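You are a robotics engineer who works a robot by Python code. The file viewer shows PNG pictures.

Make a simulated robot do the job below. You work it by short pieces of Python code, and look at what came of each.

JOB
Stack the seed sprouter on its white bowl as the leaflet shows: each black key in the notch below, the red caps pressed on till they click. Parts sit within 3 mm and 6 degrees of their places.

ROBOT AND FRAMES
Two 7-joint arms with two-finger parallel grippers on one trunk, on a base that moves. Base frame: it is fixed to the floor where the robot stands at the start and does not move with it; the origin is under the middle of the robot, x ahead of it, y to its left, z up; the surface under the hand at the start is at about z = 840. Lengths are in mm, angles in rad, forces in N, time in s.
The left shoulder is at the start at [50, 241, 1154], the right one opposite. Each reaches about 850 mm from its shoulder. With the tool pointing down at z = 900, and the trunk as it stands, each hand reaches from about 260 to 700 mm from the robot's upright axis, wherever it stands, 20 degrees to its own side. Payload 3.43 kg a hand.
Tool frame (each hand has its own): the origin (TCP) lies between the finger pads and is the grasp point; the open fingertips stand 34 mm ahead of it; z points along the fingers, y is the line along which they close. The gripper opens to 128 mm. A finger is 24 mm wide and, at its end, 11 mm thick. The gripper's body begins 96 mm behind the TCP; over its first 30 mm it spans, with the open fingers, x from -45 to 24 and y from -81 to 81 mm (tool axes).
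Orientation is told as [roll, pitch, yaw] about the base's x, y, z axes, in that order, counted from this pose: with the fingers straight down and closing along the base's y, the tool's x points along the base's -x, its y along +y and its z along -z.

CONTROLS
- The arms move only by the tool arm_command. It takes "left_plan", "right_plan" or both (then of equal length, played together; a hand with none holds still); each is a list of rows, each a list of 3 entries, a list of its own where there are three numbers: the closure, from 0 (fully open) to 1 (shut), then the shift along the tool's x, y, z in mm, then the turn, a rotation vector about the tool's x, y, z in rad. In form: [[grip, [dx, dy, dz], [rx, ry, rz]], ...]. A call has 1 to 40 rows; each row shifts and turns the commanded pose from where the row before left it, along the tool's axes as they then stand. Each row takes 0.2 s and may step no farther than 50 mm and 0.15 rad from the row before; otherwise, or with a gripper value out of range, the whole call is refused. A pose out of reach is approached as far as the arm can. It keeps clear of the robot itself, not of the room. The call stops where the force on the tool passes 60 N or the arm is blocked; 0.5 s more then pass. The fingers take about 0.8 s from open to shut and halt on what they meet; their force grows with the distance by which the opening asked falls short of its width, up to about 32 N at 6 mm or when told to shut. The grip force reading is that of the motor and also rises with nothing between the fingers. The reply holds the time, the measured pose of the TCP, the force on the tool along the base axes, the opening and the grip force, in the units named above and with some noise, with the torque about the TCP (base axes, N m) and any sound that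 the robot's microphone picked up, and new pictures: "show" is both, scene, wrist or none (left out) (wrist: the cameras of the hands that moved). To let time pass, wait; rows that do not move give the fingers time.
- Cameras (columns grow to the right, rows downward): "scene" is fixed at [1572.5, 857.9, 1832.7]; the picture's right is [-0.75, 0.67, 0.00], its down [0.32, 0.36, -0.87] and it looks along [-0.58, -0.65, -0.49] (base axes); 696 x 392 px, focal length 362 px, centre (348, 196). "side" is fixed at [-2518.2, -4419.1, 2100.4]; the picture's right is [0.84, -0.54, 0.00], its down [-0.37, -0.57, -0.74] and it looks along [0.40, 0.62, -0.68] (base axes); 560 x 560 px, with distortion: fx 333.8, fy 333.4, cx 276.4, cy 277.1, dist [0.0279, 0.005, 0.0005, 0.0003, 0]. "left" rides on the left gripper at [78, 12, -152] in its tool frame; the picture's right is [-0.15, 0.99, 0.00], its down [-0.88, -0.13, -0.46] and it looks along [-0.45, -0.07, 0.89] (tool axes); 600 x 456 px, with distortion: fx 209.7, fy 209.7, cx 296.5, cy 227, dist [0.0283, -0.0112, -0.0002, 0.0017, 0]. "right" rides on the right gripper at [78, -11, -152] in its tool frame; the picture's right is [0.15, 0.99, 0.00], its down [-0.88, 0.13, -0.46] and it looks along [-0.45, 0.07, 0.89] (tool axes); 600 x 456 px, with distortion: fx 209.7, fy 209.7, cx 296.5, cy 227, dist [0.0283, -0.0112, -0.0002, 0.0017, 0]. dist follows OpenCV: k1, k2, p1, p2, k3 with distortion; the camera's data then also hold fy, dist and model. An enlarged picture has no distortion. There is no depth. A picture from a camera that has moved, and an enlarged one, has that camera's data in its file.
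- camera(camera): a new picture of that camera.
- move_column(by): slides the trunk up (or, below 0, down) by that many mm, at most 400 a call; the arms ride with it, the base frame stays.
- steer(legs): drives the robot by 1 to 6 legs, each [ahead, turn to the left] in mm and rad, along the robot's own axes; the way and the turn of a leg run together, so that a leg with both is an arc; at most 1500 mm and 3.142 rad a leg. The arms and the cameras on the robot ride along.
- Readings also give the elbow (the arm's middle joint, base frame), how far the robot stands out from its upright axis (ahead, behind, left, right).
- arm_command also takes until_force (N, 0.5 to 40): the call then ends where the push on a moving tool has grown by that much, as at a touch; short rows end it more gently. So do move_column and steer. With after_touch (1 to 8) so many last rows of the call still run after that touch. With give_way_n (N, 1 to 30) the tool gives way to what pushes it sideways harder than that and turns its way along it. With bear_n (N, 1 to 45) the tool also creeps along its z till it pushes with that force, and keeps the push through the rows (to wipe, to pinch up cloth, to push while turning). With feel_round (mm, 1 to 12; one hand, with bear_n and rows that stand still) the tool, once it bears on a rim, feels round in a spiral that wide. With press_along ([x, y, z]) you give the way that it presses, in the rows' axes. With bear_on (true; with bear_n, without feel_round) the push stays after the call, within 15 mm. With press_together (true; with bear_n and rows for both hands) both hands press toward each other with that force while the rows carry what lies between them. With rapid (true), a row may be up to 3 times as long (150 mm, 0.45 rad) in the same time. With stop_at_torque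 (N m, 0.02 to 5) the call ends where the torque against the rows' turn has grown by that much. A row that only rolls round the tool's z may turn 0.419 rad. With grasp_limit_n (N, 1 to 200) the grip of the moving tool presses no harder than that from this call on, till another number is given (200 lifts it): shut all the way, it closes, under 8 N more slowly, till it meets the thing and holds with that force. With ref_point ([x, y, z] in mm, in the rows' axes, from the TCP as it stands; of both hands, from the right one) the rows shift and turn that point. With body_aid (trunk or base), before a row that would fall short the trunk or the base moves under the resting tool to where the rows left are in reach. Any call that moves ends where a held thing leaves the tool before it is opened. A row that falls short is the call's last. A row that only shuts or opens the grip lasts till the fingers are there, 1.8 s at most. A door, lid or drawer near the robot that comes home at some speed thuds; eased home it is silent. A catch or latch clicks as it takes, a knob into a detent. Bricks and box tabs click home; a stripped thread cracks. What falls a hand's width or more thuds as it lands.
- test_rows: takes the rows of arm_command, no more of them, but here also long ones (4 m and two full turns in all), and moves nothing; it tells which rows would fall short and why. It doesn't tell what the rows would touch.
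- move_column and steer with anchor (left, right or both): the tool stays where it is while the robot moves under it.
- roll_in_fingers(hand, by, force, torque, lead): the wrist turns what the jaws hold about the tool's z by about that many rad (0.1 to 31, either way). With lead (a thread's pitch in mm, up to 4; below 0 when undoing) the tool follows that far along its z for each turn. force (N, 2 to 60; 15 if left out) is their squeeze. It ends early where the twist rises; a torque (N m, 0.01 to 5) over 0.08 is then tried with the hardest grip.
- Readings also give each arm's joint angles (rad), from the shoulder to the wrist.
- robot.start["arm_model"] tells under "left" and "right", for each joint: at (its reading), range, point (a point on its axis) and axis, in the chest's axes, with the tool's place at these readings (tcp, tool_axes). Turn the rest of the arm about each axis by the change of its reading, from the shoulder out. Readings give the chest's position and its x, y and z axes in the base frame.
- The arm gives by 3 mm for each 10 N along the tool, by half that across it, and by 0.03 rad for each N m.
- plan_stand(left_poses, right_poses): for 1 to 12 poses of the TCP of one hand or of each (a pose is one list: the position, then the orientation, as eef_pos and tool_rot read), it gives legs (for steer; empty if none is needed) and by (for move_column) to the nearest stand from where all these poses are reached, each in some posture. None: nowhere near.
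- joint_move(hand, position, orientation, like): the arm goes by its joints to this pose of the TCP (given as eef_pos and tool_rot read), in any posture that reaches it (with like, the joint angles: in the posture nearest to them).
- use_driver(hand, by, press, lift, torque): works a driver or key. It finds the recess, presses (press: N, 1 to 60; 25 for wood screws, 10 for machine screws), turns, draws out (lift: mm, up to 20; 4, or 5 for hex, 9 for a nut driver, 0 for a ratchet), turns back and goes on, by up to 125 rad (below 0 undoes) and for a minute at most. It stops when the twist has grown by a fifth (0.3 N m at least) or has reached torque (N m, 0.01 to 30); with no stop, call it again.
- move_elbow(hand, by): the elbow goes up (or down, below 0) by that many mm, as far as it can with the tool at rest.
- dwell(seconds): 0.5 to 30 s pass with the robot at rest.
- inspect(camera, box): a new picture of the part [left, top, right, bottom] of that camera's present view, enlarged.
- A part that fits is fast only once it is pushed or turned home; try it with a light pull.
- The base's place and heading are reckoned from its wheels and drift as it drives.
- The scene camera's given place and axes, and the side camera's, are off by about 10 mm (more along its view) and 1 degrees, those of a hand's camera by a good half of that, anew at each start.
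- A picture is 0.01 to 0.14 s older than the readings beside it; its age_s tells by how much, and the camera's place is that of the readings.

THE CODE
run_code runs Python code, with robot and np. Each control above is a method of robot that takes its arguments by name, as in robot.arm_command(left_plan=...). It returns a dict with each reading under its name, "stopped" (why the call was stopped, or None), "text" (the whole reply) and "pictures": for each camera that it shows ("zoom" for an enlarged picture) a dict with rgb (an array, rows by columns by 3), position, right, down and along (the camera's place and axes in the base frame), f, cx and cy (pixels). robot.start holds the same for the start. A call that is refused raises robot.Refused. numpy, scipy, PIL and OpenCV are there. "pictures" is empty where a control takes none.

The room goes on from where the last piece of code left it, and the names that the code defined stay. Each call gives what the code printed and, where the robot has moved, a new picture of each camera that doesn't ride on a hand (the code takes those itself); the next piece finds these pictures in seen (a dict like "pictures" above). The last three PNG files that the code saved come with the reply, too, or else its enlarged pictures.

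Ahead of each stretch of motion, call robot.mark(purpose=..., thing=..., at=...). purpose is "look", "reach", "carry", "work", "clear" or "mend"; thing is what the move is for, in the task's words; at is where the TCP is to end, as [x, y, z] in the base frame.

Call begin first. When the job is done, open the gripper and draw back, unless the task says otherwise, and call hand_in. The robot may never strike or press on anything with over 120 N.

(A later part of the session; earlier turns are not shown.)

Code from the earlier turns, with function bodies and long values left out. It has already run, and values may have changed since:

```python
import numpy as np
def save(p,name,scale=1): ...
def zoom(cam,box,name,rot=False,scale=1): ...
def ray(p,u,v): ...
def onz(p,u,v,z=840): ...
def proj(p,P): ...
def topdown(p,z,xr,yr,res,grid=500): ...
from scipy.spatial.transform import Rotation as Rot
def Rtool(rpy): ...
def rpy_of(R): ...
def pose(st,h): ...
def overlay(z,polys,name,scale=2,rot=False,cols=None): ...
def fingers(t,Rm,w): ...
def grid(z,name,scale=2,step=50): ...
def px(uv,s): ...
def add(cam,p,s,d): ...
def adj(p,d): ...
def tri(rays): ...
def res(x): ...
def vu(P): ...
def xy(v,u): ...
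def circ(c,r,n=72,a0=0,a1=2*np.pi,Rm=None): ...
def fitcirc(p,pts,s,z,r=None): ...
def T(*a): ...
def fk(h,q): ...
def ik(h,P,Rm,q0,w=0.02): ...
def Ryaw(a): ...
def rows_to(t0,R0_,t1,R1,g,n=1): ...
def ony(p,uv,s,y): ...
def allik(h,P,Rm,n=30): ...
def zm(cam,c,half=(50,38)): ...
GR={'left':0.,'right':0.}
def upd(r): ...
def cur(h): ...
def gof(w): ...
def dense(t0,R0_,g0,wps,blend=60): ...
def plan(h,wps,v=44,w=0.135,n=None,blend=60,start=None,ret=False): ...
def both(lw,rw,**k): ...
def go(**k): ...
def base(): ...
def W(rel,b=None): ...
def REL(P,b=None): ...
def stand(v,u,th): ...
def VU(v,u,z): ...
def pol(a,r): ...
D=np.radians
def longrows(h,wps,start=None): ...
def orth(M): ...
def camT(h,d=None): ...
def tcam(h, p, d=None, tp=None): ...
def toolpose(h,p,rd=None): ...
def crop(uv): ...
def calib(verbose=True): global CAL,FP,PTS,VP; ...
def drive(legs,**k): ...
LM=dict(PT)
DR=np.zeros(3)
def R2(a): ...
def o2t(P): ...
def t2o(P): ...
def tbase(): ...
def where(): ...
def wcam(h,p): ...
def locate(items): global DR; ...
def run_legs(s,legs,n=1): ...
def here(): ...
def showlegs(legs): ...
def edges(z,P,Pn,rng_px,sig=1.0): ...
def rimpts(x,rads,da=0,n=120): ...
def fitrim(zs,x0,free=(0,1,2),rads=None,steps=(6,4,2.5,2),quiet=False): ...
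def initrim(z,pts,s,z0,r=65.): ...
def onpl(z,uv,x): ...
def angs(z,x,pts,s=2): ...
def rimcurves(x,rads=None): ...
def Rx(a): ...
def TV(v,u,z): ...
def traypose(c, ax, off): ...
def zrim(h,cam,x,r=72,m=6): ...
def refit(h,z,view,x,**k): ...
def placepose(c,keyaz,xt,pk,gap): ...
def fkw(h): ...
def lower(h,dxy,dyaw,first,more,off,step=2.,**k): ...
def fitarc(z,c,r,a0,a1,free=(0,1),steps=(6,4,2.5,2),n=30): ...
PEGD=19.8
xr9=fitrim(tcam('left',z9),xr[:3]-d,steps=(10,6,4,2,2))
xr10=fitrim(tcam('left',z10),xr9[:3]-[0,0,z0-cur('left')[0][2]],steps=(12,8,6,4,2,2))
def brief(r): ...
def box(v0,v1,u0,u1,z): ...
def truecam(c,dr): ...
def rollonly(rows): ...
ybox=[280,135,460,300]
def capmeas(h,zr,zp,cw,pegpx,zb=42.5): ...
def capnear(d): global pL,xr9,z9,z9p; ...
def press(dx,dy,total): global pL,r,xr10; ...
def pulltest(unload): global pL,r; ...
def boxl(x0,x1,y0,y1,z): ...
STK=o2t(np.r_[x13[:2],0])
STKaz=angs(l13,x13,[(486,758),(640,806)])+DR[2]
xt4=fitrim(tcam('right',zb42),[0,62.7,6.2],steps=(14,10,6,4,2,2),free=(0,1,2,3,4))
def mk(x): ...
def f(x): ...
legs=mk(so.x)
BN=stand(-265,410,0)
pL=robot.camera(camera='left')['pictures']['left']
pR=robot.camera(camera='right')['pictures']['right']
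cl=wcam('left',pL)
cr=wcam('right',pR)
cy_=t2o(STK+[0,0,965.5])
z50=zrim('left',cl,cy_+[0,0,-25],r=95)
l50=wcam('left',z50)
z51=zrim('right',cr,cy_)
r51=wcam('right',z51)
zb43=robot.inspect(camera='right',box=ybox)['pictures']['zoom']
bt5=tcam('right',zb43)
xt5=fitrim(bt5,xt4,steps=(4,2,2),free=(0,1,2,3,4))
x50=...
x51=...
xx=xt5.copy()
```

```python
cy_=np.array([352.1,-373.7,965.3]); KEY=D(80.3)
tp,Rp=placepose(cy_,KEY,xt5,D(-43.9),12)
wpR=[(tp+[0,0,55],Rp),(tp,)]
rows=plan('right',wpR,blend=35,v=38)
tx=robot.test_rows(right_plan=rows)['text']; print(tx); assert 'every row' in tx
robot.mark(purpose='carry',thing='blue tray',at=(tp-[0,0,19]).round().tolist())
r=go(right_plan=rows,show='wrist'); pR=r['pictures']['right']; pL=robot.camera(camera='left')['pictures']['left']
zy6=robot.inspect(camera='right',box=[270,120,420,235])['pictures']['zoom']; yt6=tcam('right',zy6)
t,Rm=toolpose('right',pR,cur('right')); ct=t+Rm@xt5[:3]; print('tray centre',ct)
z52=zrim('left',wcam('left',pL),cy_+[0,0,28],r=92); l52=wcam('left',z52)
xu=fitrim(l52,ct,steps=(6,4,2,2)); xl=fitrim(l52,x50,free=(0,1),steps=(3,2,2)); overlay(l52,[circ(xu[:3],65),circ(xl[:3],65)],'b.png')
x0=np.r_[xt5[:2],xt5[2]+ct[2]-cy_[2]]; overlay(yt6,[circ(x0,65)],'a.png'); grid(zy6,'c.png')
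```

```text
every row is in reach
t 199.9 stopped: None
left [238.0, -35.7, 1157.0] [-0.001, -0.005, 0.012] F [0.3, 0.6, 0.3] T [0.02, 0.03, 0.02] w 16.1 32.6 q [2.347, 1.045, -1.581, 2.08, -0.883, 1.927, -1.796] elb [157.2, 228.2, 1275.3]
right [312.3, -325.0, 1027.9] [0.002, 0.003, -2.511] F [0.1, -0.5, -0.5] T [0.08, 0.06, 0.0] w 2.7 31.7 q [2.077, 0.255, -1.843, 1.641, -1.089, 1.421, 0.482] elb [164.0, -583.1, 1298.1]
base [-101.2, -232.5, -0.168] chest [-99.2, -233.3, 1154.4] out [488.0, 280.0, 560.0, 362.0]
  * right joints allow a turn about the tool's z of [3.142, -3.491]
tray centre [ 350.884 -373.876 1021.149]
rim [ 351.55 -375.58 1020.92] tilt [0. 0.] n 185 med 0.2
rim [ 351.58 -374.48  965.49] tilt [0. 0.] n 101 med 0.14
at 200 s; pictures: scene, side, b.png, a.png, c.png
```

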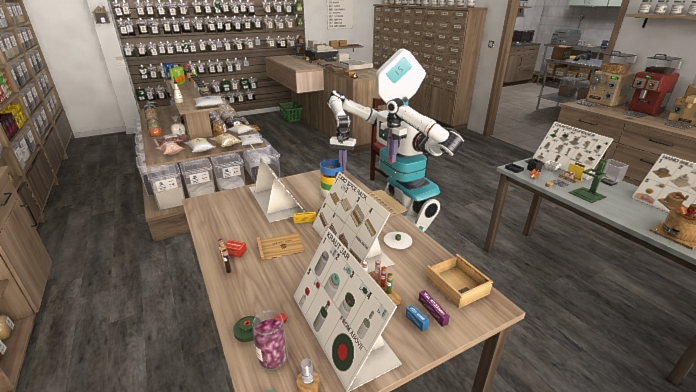

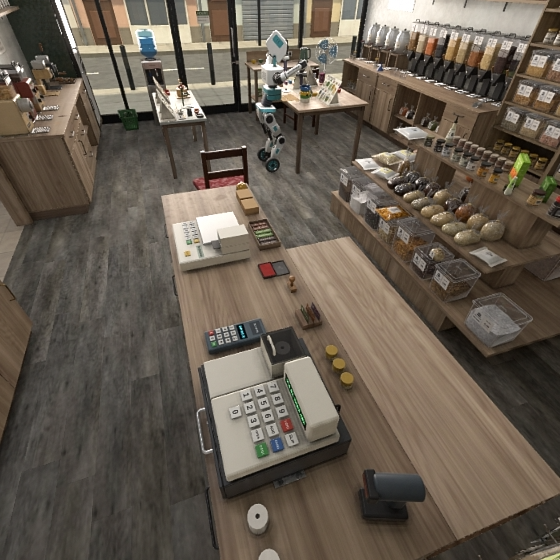

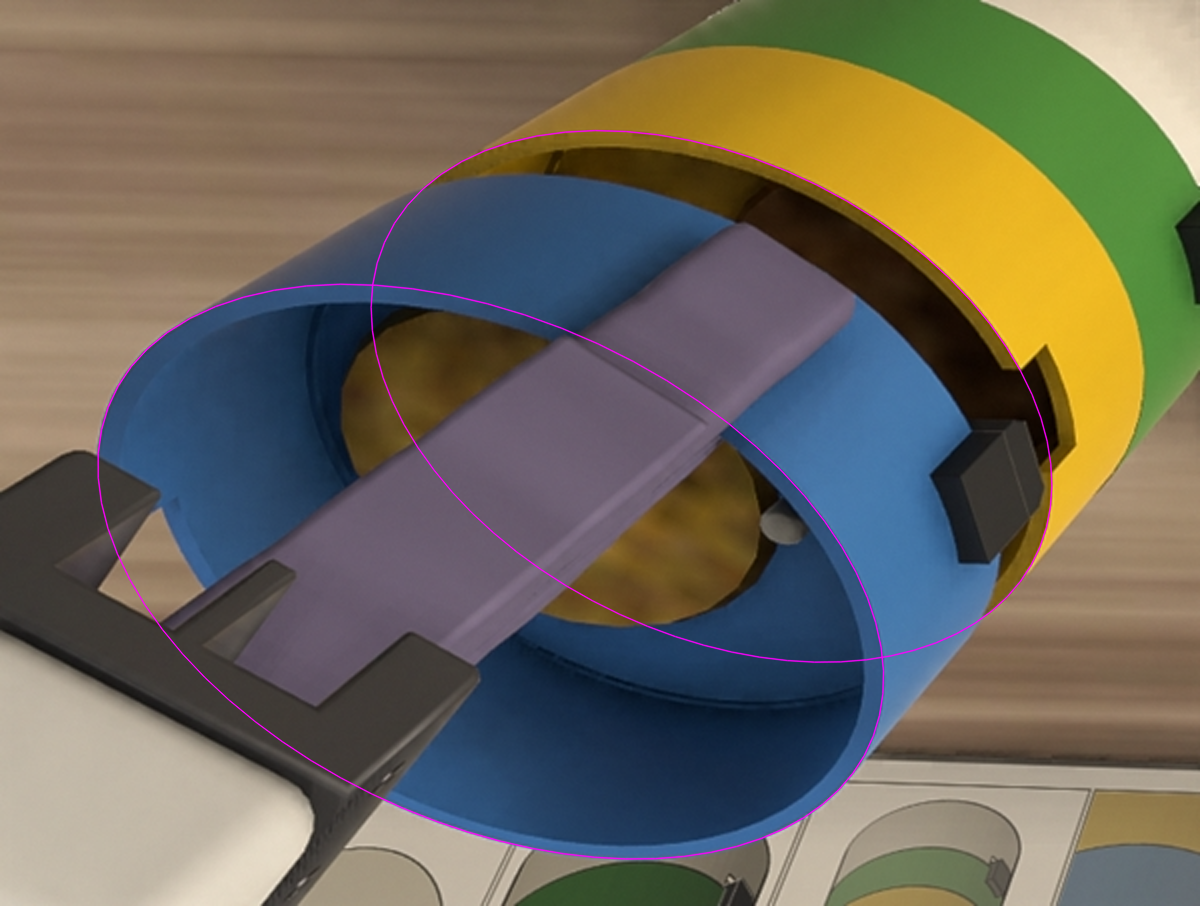

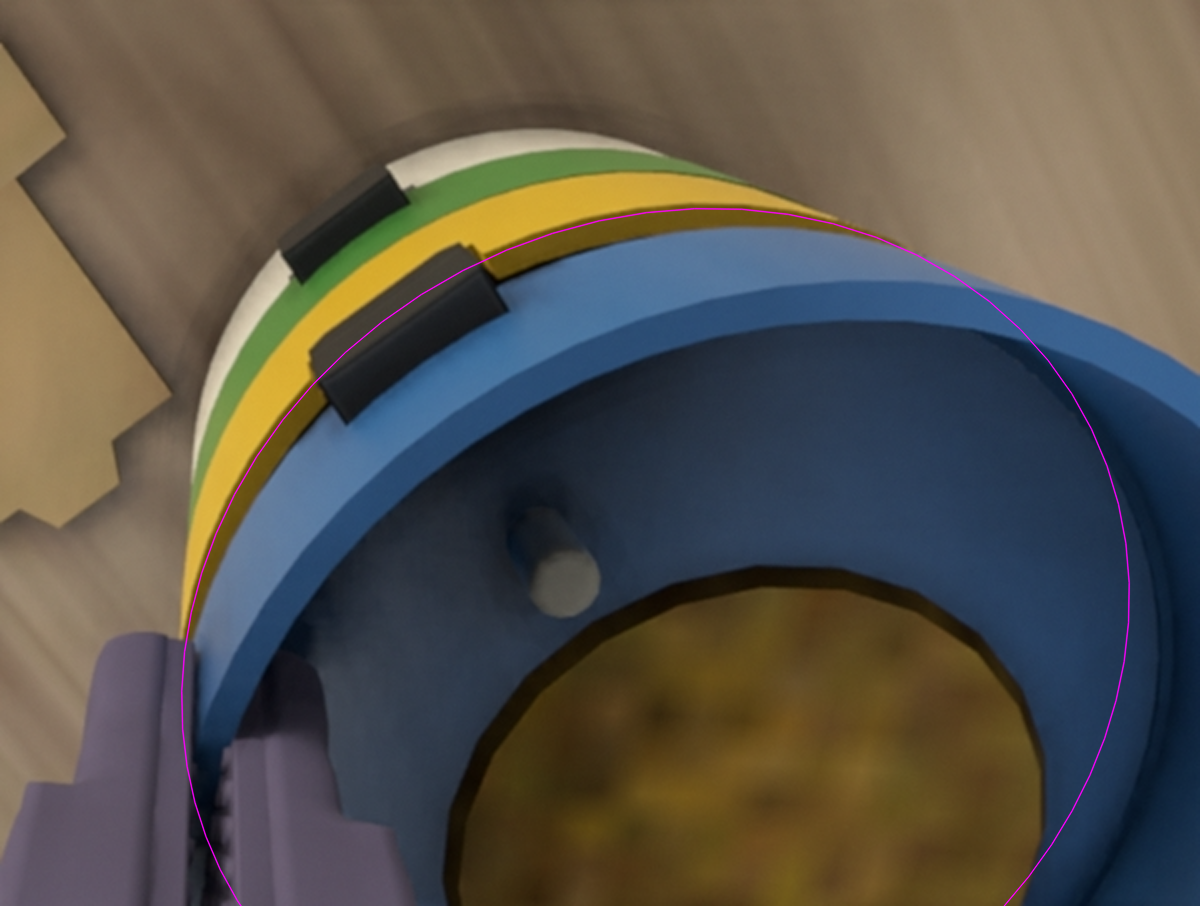

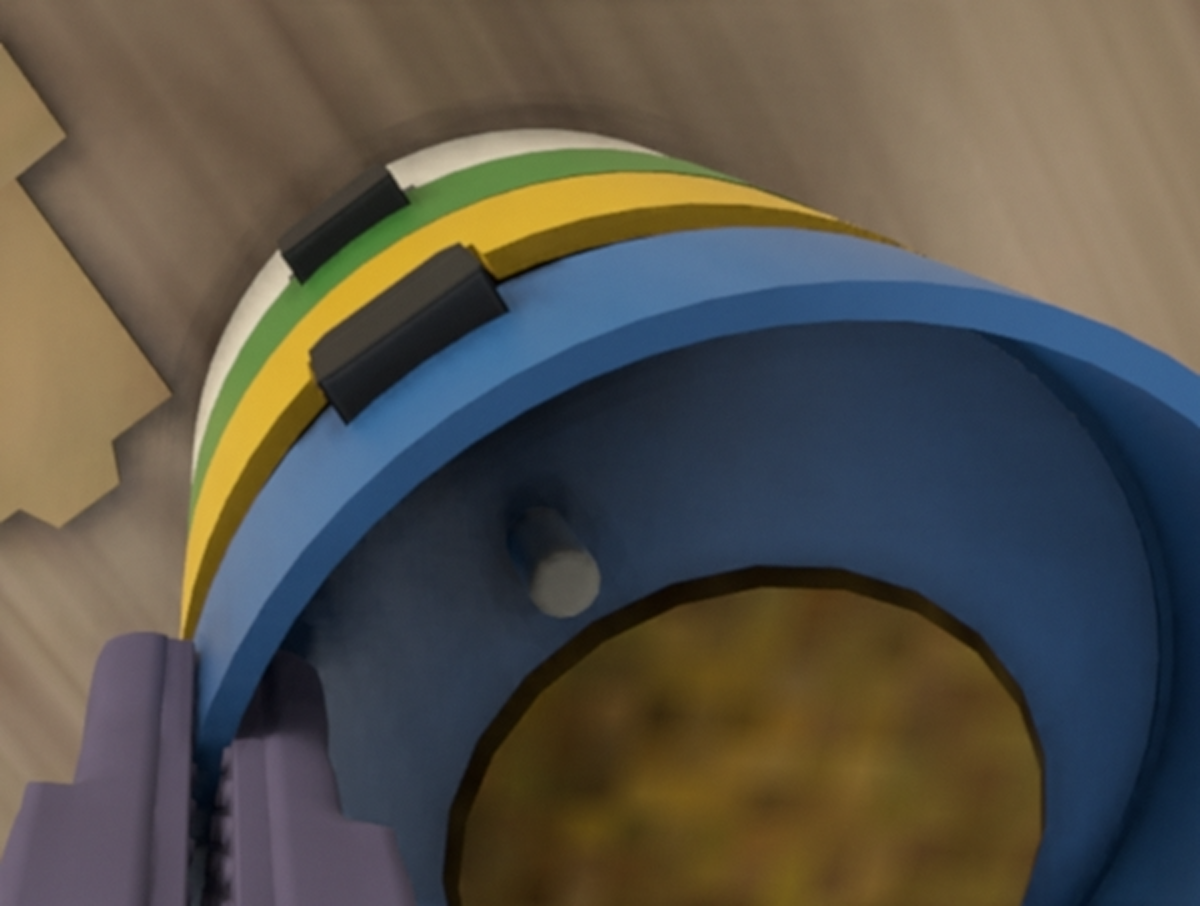

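```python
xa=fitrim(yt6,x0,free=(0,1),steps=(4,3,2,2)); dR=(Rm@np.r_[xa[:2]-xt5[:2],0])[:2]; dL=xl[:2]-xu[:2]; print(dR,dL)
na=angs(yt6,xa,[(483,256),(483,256)]); dy=-(na-D(11.35)-D(-43.9)); print('turn',np.degrees(dy))
dxy=(dR+dL)/2; assert np.linalg.norm(dR-dL)<1.5 and abs(dy)<D(1.5)
z0=cur('right')[0][2]
r=lower('right',dxy,dy*0.7,8,14,xt5,until_force=4)
print('sank',z0-cur('right')[0][2])
z53=zrim('left',wcam('left',robot.camera(camera='left')['pictures']['left']),cy_+[0,0,20],r=92); l53=wcam('left',z53)
xu2=fitrim(l53,xu[:3]+[dxy[0],dxy[1],-17.5],steps=(6,4,2,2)); fitrim(l53,xu2,free=(0,1,2,3,4)); grid(z53,'a.png')
grid(robot.inspect(camera='right',box=[270,120,420,235])['pictures']['zoom'],'b.png')
```

```text
rim [ 1.8  62.19 61.97] tilt [0. 0.] n 67 med 0.26
[0.116 0.633] [0.024 1.096]
 pts r [64.8 64.8] dir -32.85 width 0.0
turn 0.30169809926758306
t 202.4 stopped: stopped in row 9 (right hand): the force on the tool changed by as much as was asked; the commanded pose now lies on the row's line, as far along as the tool got
left [237.9, -35.6, 1156.9] [-0.001, -0.005, 0.012] F [-0.5, 1.1, 0.7] T [-0.01, -0.01, 0.0] w 16.1 32.3 q [2.347, 1.045, -1.581, 2.08, -0.883, 1.927, -1.796] elb [157.2, 228.2, 1275.3]
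right [312.1, -321.7, 1009.5] [0.001, 0.002, -2.504] F [0.0, -0.3, 0.5] T [0.0, 0.01, -0.01] w 2.7 31.6 q [2.049, 0.251, -1.857, 1.658, -1.117, 1.389, 0.489] elb [168.9, -583.5, 1292.3]
base [-101.2, -232.5, -0.168] chest [-99.3, -233.2, 1154.3] out [487.0, 280.0, 560.0, 360.0]
  * right joints allow a turn about the tool's z of [2.967, -3.491]
  * stopped in row 9 (right hand) the force on the tool changed by as much as was asked; the commanded pose now lies on the row's line, as far along as the tool got
sank 18.40000000000009
rim [ 351.77 -374.01 1002.96] tilt [0. 0.] n 175 med 0.19
rim [ 351.84 -374.14 1002.87] tilt [-0.001  0.   ] n 175 med 0.17
at 202 s; pictures: scene, side, a.png, b.png
```

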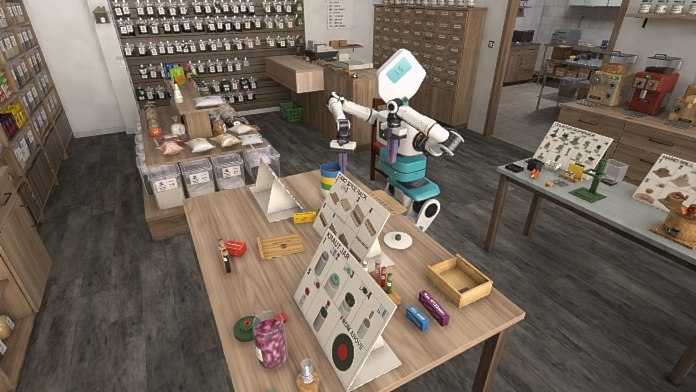

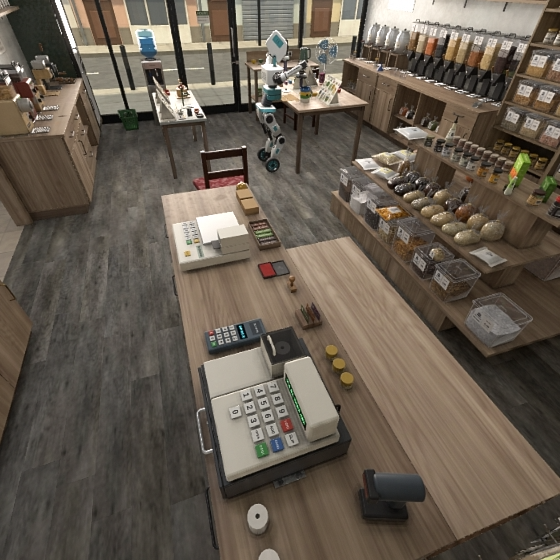

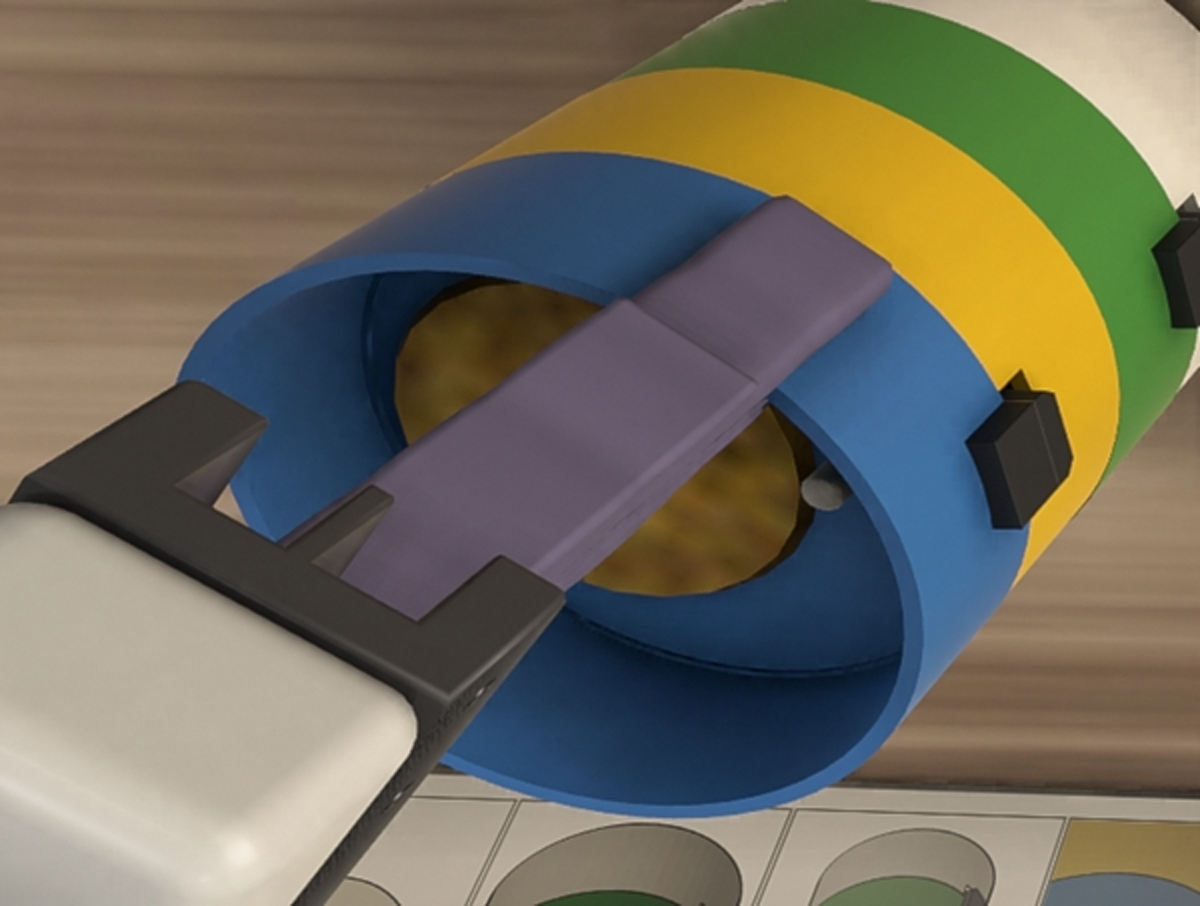

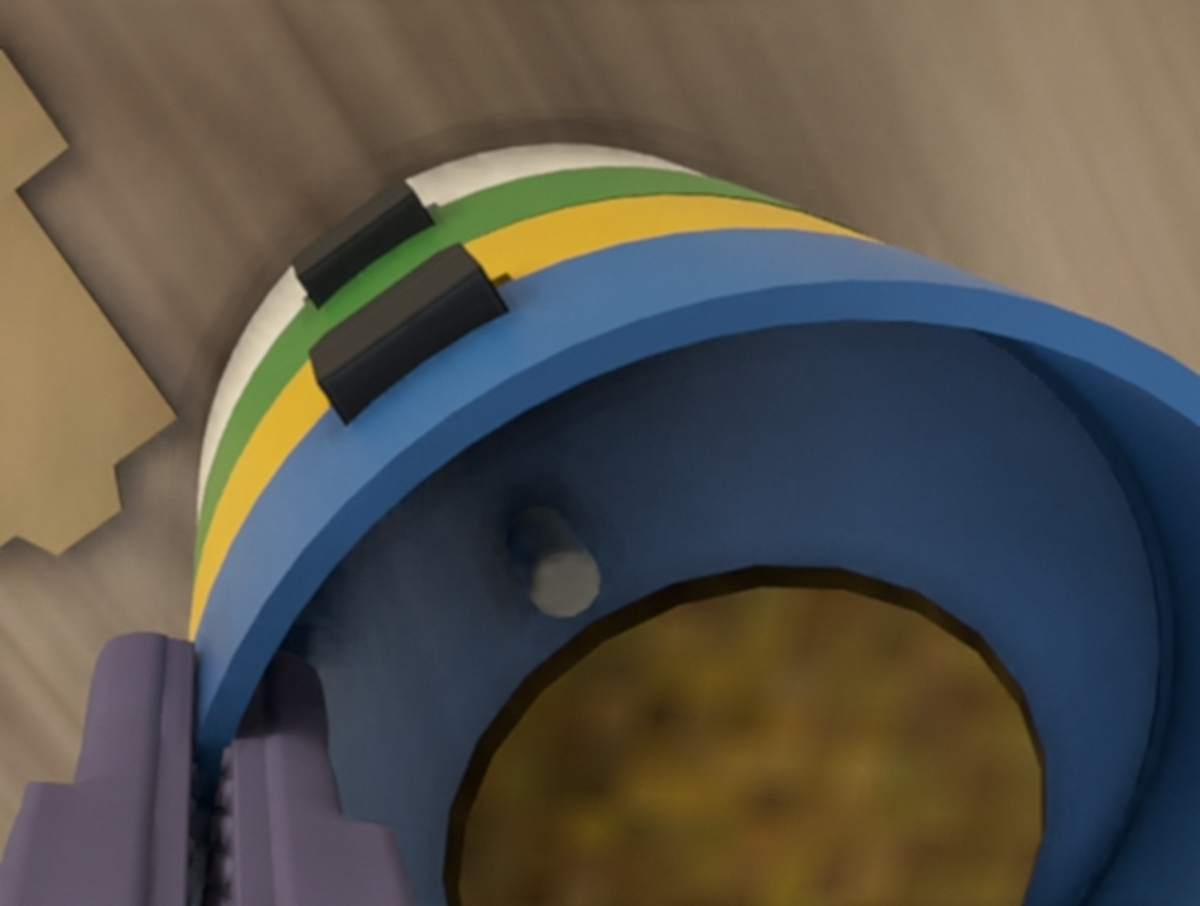

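```python
cb_=np.r_[xu2[:2],1003.3]; kaz=D(80.4); peg=cb_+pol(kaz,36.1)+[0,0,-PEGD]
t,Rm=cur('right'); hd=base()[1]
robot.mark(purpose='clear',thing='blue tray',at=W([420,-300,1135]).round().tolist())
r=go(right_plan=[[gof(26),[0,0,0],[0,0,0]]])
wpR=[(t+[0,0,85],),(W([420,-300,1135]),Ryaw(hd+D(-178)))]
rr=plan('right',wpR,blend=35)
wpL=[(peg+[0,0,42.5+75]+0.15*np.r_[(cur('left')[0]-peg)[:2],0],Rx(kaz+np.pi-D(8))),(peg+[0,0,42.5+45],Rx(kaz+np.pi))]
ll=plan('left',wpL,blend=30)
ll=[[GR['left'],[0,0,0],[0,0,0]]]*5+ll
n=max(len(ll),len(rr)); ll+=[[GR['left'],[0,0,0],[0,0,0]]]*(n-len(ll)); rr+=[[GR['right'],[0,0,0],[0,0,0]]]*(n-len(rr))
def play(h,rows):
    t,Rm=cur(h); o=[]
    for g,d,w in rows: t=t+Rm@np.array(d); Rm=Rm@Rot.from_rotvec(w).as_matrix(); o.append(t)
    return np.array(o)
print('gap',np.linalg.norm((play('left',ll)-play('right',rr))[:,:2],axis=1).round())
tx=robot.test_rows(left_plan=ll,right_plan=rr)['text']; print(n,tx)
assert 'every row' in tx and np.linalg.norm((play('left',ll)-play('right',rr))[:,:2],axis=1).min()>240
robot.mark(purpose='carry',thing='third red cap',at=(peg+[0,0,23]).round().tolist())
r=go(left_plan=ll,right_plan=rr,show='wrist')
pL=r['pictures']['left']; pR=r['pictures']['right']
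z8=zrim('left',wcam('left',pL),cb_); l8=wcam('left',z8); x8=fitrim(l8,cb_,steps=(12,8,6,4,2,2)); overlay(l8,rimcurves(x8),'a.png')
z8p=zm('left',(297,210)); grid(z8p,'b.png'); save(pR,'c.png',2)
```

```text
t 203.2 stopped: None
left [238.0, -35.7, 1157.0] [-0.001, -0.007, 0.012] F [0.6, 0.1, 0.1] T [-0.03, -0.01, 0.03] w 16.1 32.3 q [2.347, 1.045, -1.581, 2.08, -0.883, 1.927, -1.796] elb [157.2, 228.2, 1275.3]
right [312.1, -321.7, 1009.4] [0.001, 0.002, -2.504] F [-0.6, -0.5, -0.1] T [0.01, 0.01, 0.01] w 25.8 0.0 q [2.049, 0.251, -1.857, 1.658, -1.117, 1.389, 0.489] elb [168.9, -583.5, 1292.3]
base [-101.2, -232.5, -0.168] chest [-99.3, -233.2, 1154.4] out [487.0, 280.0, 560.0, 360.0]
  * left_mean force [-0.22, 0.1, 0.17]
  * right_mean force [0.01, 0.02, 0.04]
  * right joints allow a turn about the tool's z of [2.967, -3.491]
gap [295. 295. 307. 340. 377. 403. 418. 429. 441. 441. 428. 403. 378. 354. 330. 304. 286. 277.]
18 every row is in reach
t 207.3 stopped: None
left [357.5, -338.4, 1072.3] [-0.004, 0.0, 1.405] F [-0.2, 0.7, -0.4] T [0.01, -0.02, 0.0] w 16.1 32.0 q [2.133, 0.037, -1.89, 1.248, -0.948, 1.504, -0.469] elb [251.0, -55.1, 1316.3]
right [263.7, -598.1, 1133.9] [0.002, -0.003, 3.007] F [-0.2, -0.6, -0.5] T [-0.01, 0.02, -0.01] w 25.8 0.1 q [2.379, 0.934, -1.955, 1.698, -1.077, 1.801, 0.693] elb [8.1, -737.6, 1296.5]
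base [-101.3, -232.5, -0.168] chest [-99.3, -233.2, 1154.5] out [533.0, 280.0, 301.0, 549.0]
  * left joints allow a turn about the tool's z of [2.618, -3.84]
  * right joints allow a turn about the tool's z of [2.443, -3.665]
rim [ 351.99 -371.94 1003.54] tilt [0. 0.] n 200 med 0.2
at 207 s; pictures: scene, side, a.png, b.png, c.png
```

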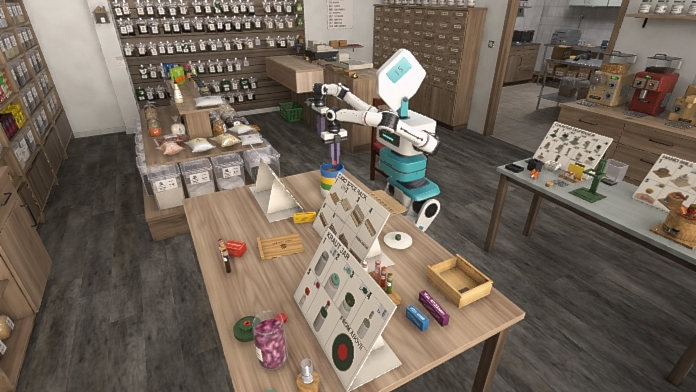

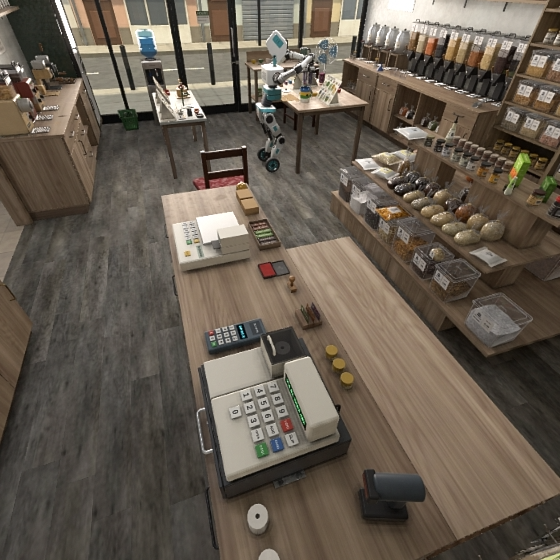

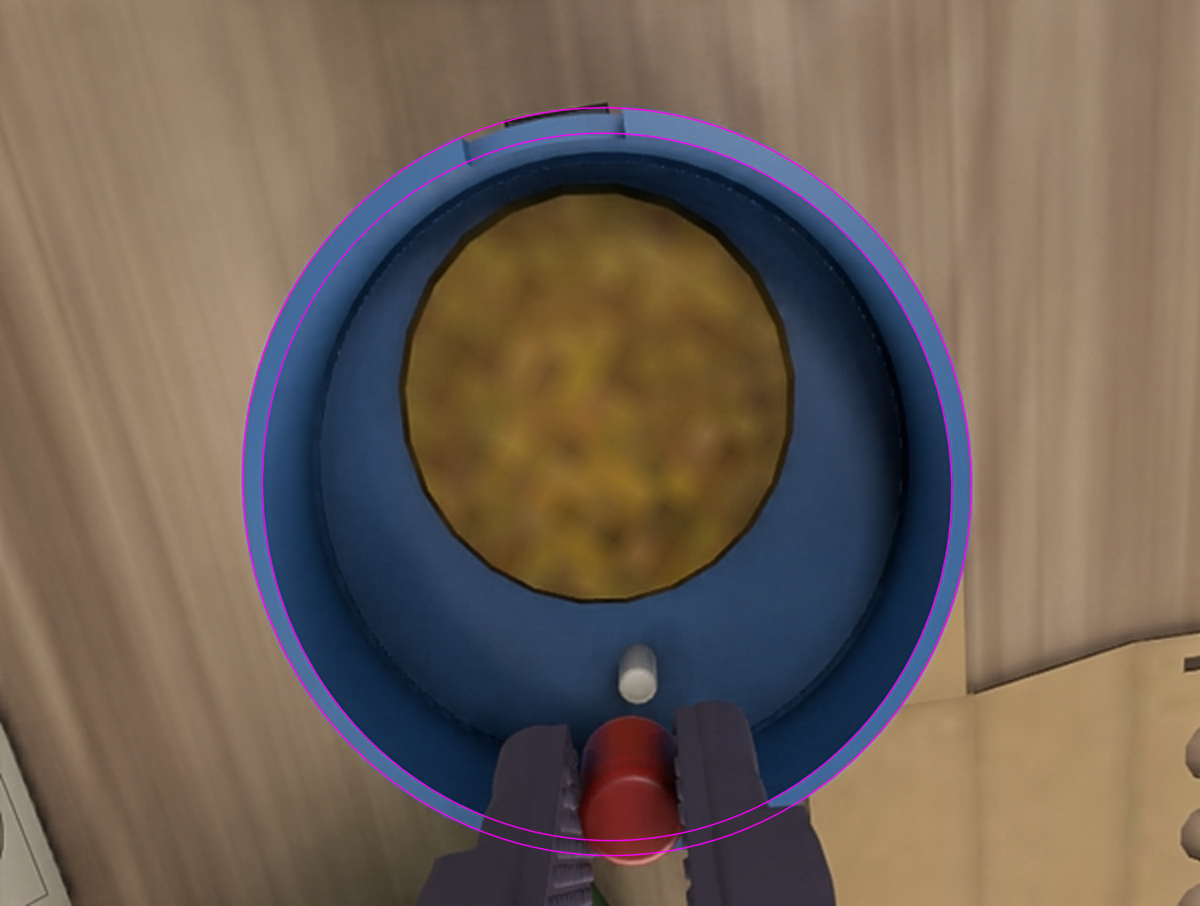

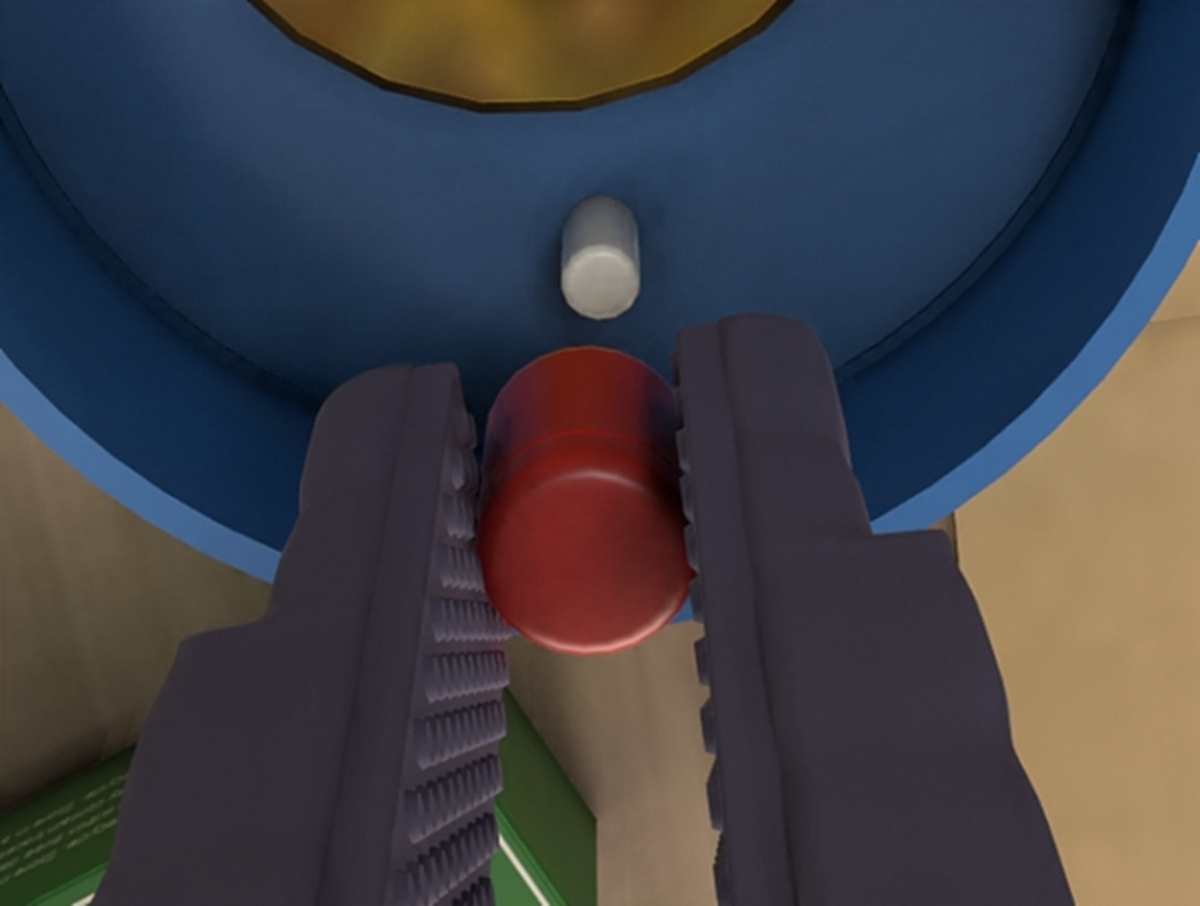

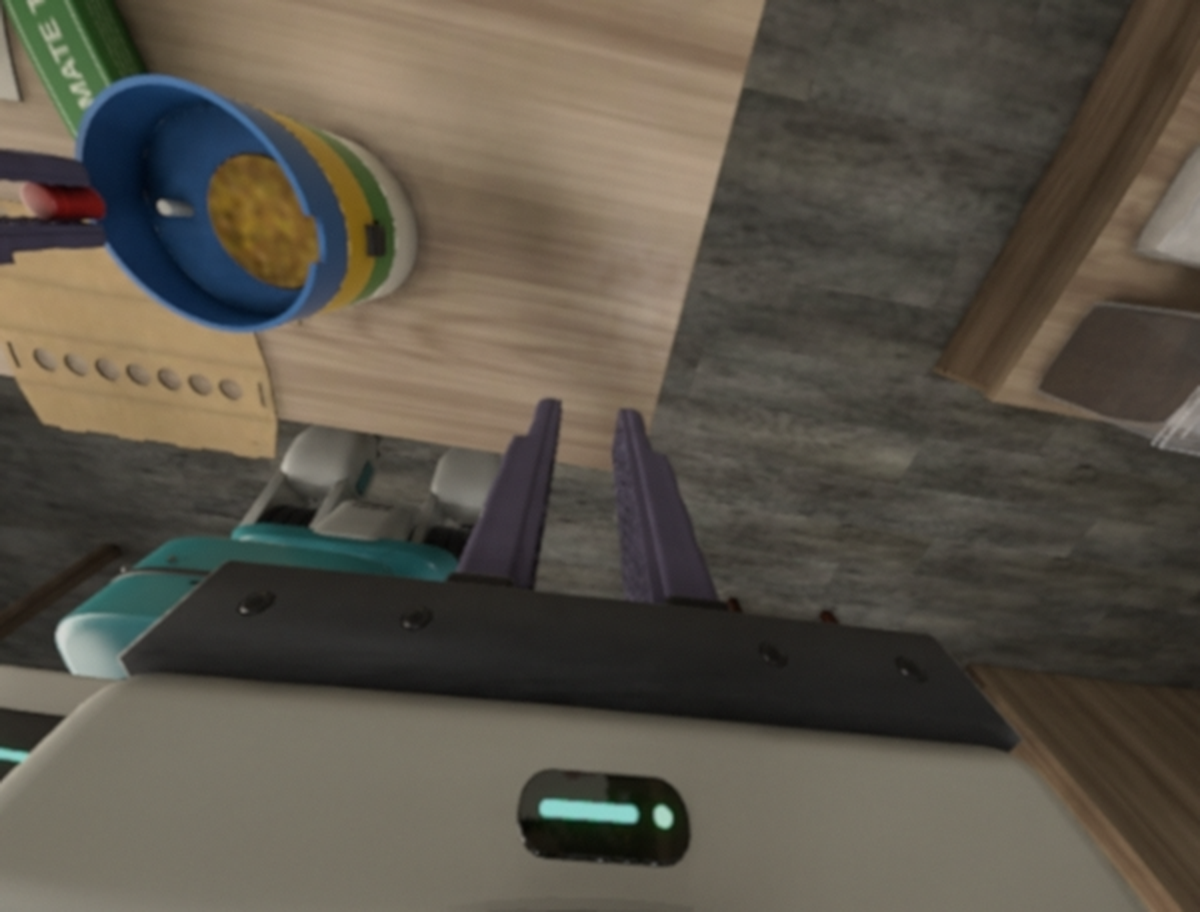

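```python
xr,p0,cbm,ctp=capmeas('left',z8,z8p,x8[:3],(601,283))
cc=np.array([(cbm[0]+ctp[0])/2,-0.2]); d=np.r_[p0[:2]-cc,p0[2]-42.5-4]; print(d); assert np.linalg.norm(d[:2])<5
pp=capnear(d)
```

```text
rim [34.33  0.86 69.12] tilt [0. 0.] n 197 med 0.2
rim [34.31  0.9  69.11] tilt [0.002 0.002] n 196 med 0.2
peg top [-1.713  0.993 88.924] radius from axis 36.04651082323373
arc [ 0.   -0.23 42.5   8.5 ] 30 0.12
arc [ 0.29 -0.76 21.    8.5 ] 26 0.37
[-1.86   1.193 42.424]
t 208.4 stopped: None
left [356.9, -335.7, 1028.6] [-0.004, 0.0, 1.403] F [0.2, 0.8, 0.2] T [0.02, 0.0, 0.02] w 16.1 32.0 q [2.094, 0.045, -1.948, 1.323, -0.972, 1.401, -0.445] elb [262.0, -53.2, 1302.2]
right [263.7, -598.2, 1133.8] [0.002, -0.003, 3.007] F [0.8, -0.7, 0.2] T [0.0, -0.04, 0.05] w 25.8 0.1 q [2.379, 0.934, -1.953, 1.698, -1.075, 1.801, 0.693] elb [8.1, -737.6, 1296.5]
base [-101.3, -232.5, -0.168] chest [-99.2, -233.2, 1154.1] out [532.0, 280.0, 303.0, 549.0]
  * left joints allow a turn about the tool's z of [2.618, -3.491]
rim [36.03 -0.62 27.42] tilt [0. 0.] n 197 med 0.21
peg top in tool [-0.016 -0.478 47.224] cap [ 0.147 -0.2  ]
at 208 s; pictures: scene, side, a.png, b.png
```

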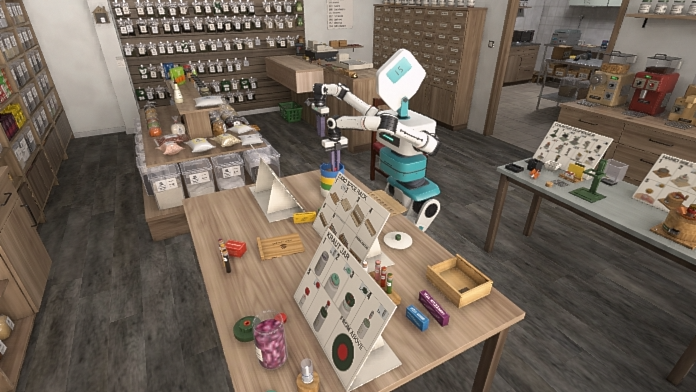

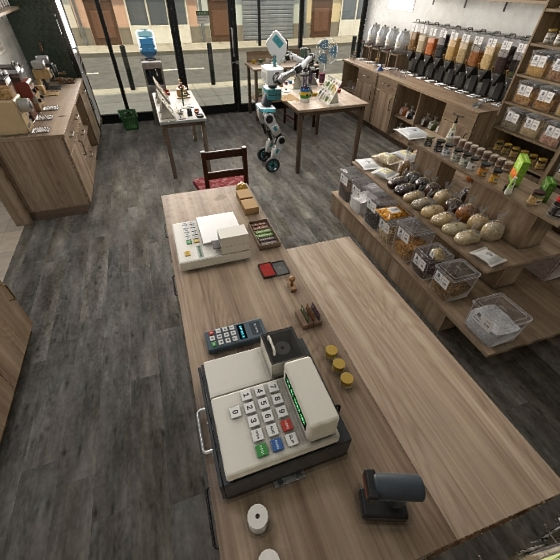

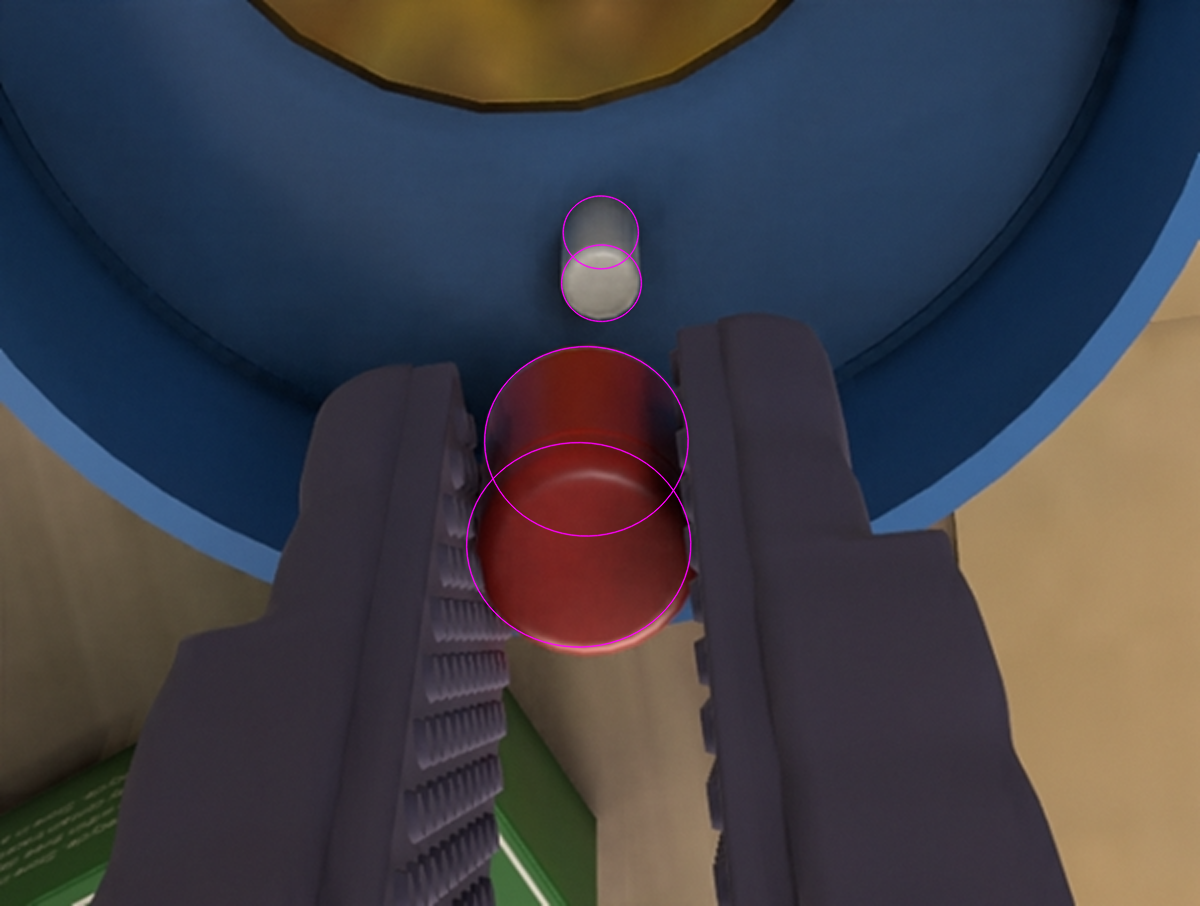

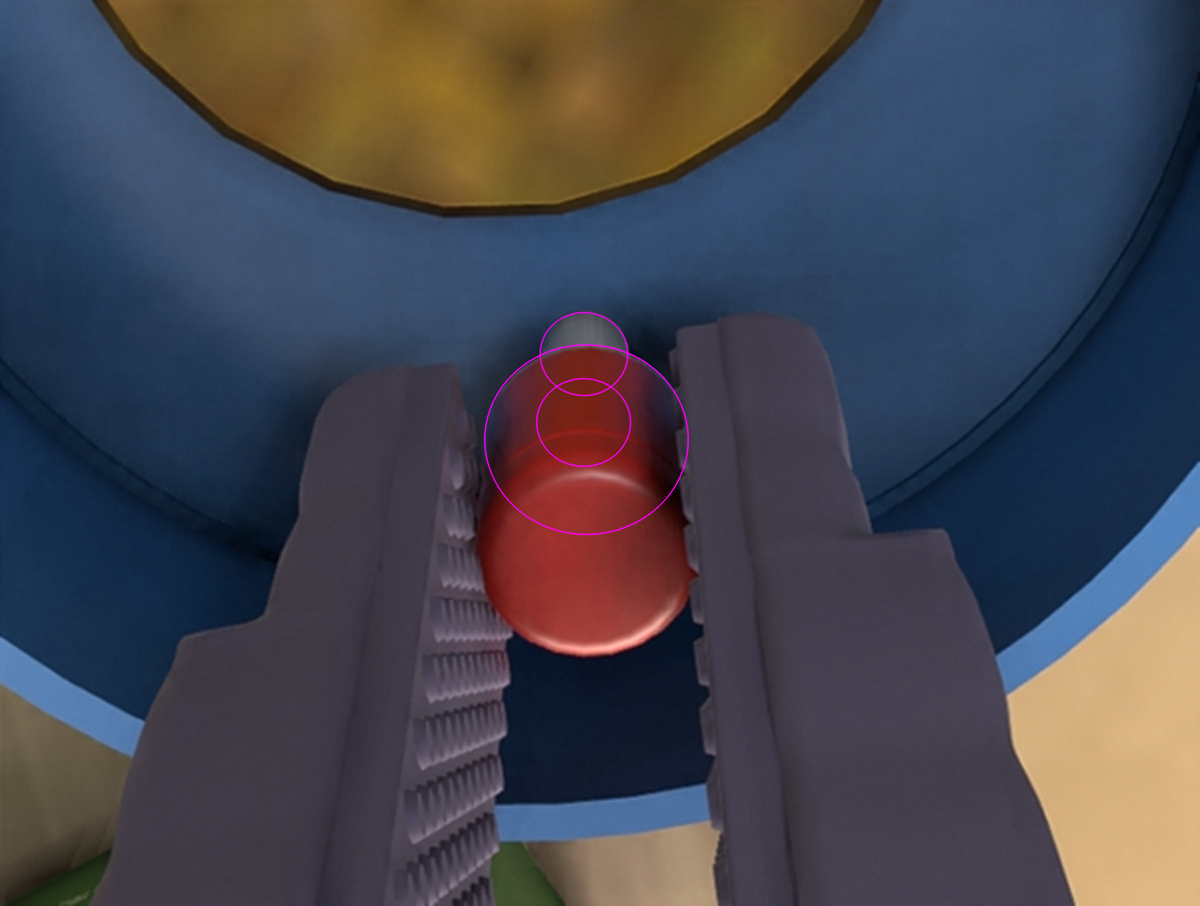

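```python
robot.mark(purpose='work',thing='third red cap',at=(cur('left')[0]-[0,0,24]).round().tolist())
press(0.0,-0.25,27.3)
heard=r.get('heard'); print('heard',heard)
import shutil; shutil.copy('a.png','b.png')
if heard:
    ok=pulltest(27.3-(xr9[2]-xr10[2])); print('holds',ok)
```

```text
t 211.3 stopped: None
left [355.7, -335.5, 1006.7] [-0.005, 0.002, 1.403] F [-0.2, 1.4, 10.7] T [0.1, 0.07, 0.01] w 16.1 32.0 q [2.059, 0.049, -1.967, 1.351, -1.002, 1.356, -0.428] elb [261.8, -51.2, 1294.5]
right [264.9, -598.5, 1134.5] [0.002, -0.003, 3.007] F [-0.6, -0.1, -0.1] T [0.0, -0.01, 0.0] w 25.8 0.1 q [2.379, 0.934, -1.955, 1.698, -1.075, 1.801, 0.693] elb [8.1, -737.6, 1296.5]
base [-101.3, -232.5, -0.168] chest [-99.9, -232.9, 1154.3] out [531.0, 280.0, 304.0, 549.0]
  * left joints allow a turn about the tool's z of [2.618, -3.316]
  * heard snap
sank 21.899999999999864
rim [36.59 -0.36  3.68] tilt [0. 0.] n 198 med 0.22
heard snap
t 212.2 stopped: None
left [355.7, -335.4, 1007.2] [-0.004, 0.0, 1.403] F [-0.6, 0.5, -1.6] T [0.01, 0.04, 0.0] w 16.1 31.9 q [2.061, 0.047, -1.965, 1.351, -1.002, 1.361, -0.428] elb [263.0, -55.0, 1292.7]
right [265.2, -599.2, 1135.0] [0.002, -0.003, 3.007] F [0.3, 0.0, 0.0] T [0.04, -0.04, 0.0] w 25.8 0.0 q [2.379, 0.934, -1.953, 1.696, -1.075, 1.801, 0.693] elb [8.1, -737.6, 1296.5]
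base [-101.2, -232.5, -0.168] chest [-99.2, -233.3, 1154.1] out [531.0, 280.0, 304.0, 549.0]
  * left_mean force [-0.19, -0.44, -0.66]
  * right_mean force [-0.25, -0.21, -0.2]
  * left joints allow a turn about the tool's z of [2.618, -3.316]
rose 0.5
rim [36.64 -0.31  3.75] tilt [0. 0.] n 198 med 0.2
holds True
at 212 s; pictures: scene, side, b.png, a.png
```

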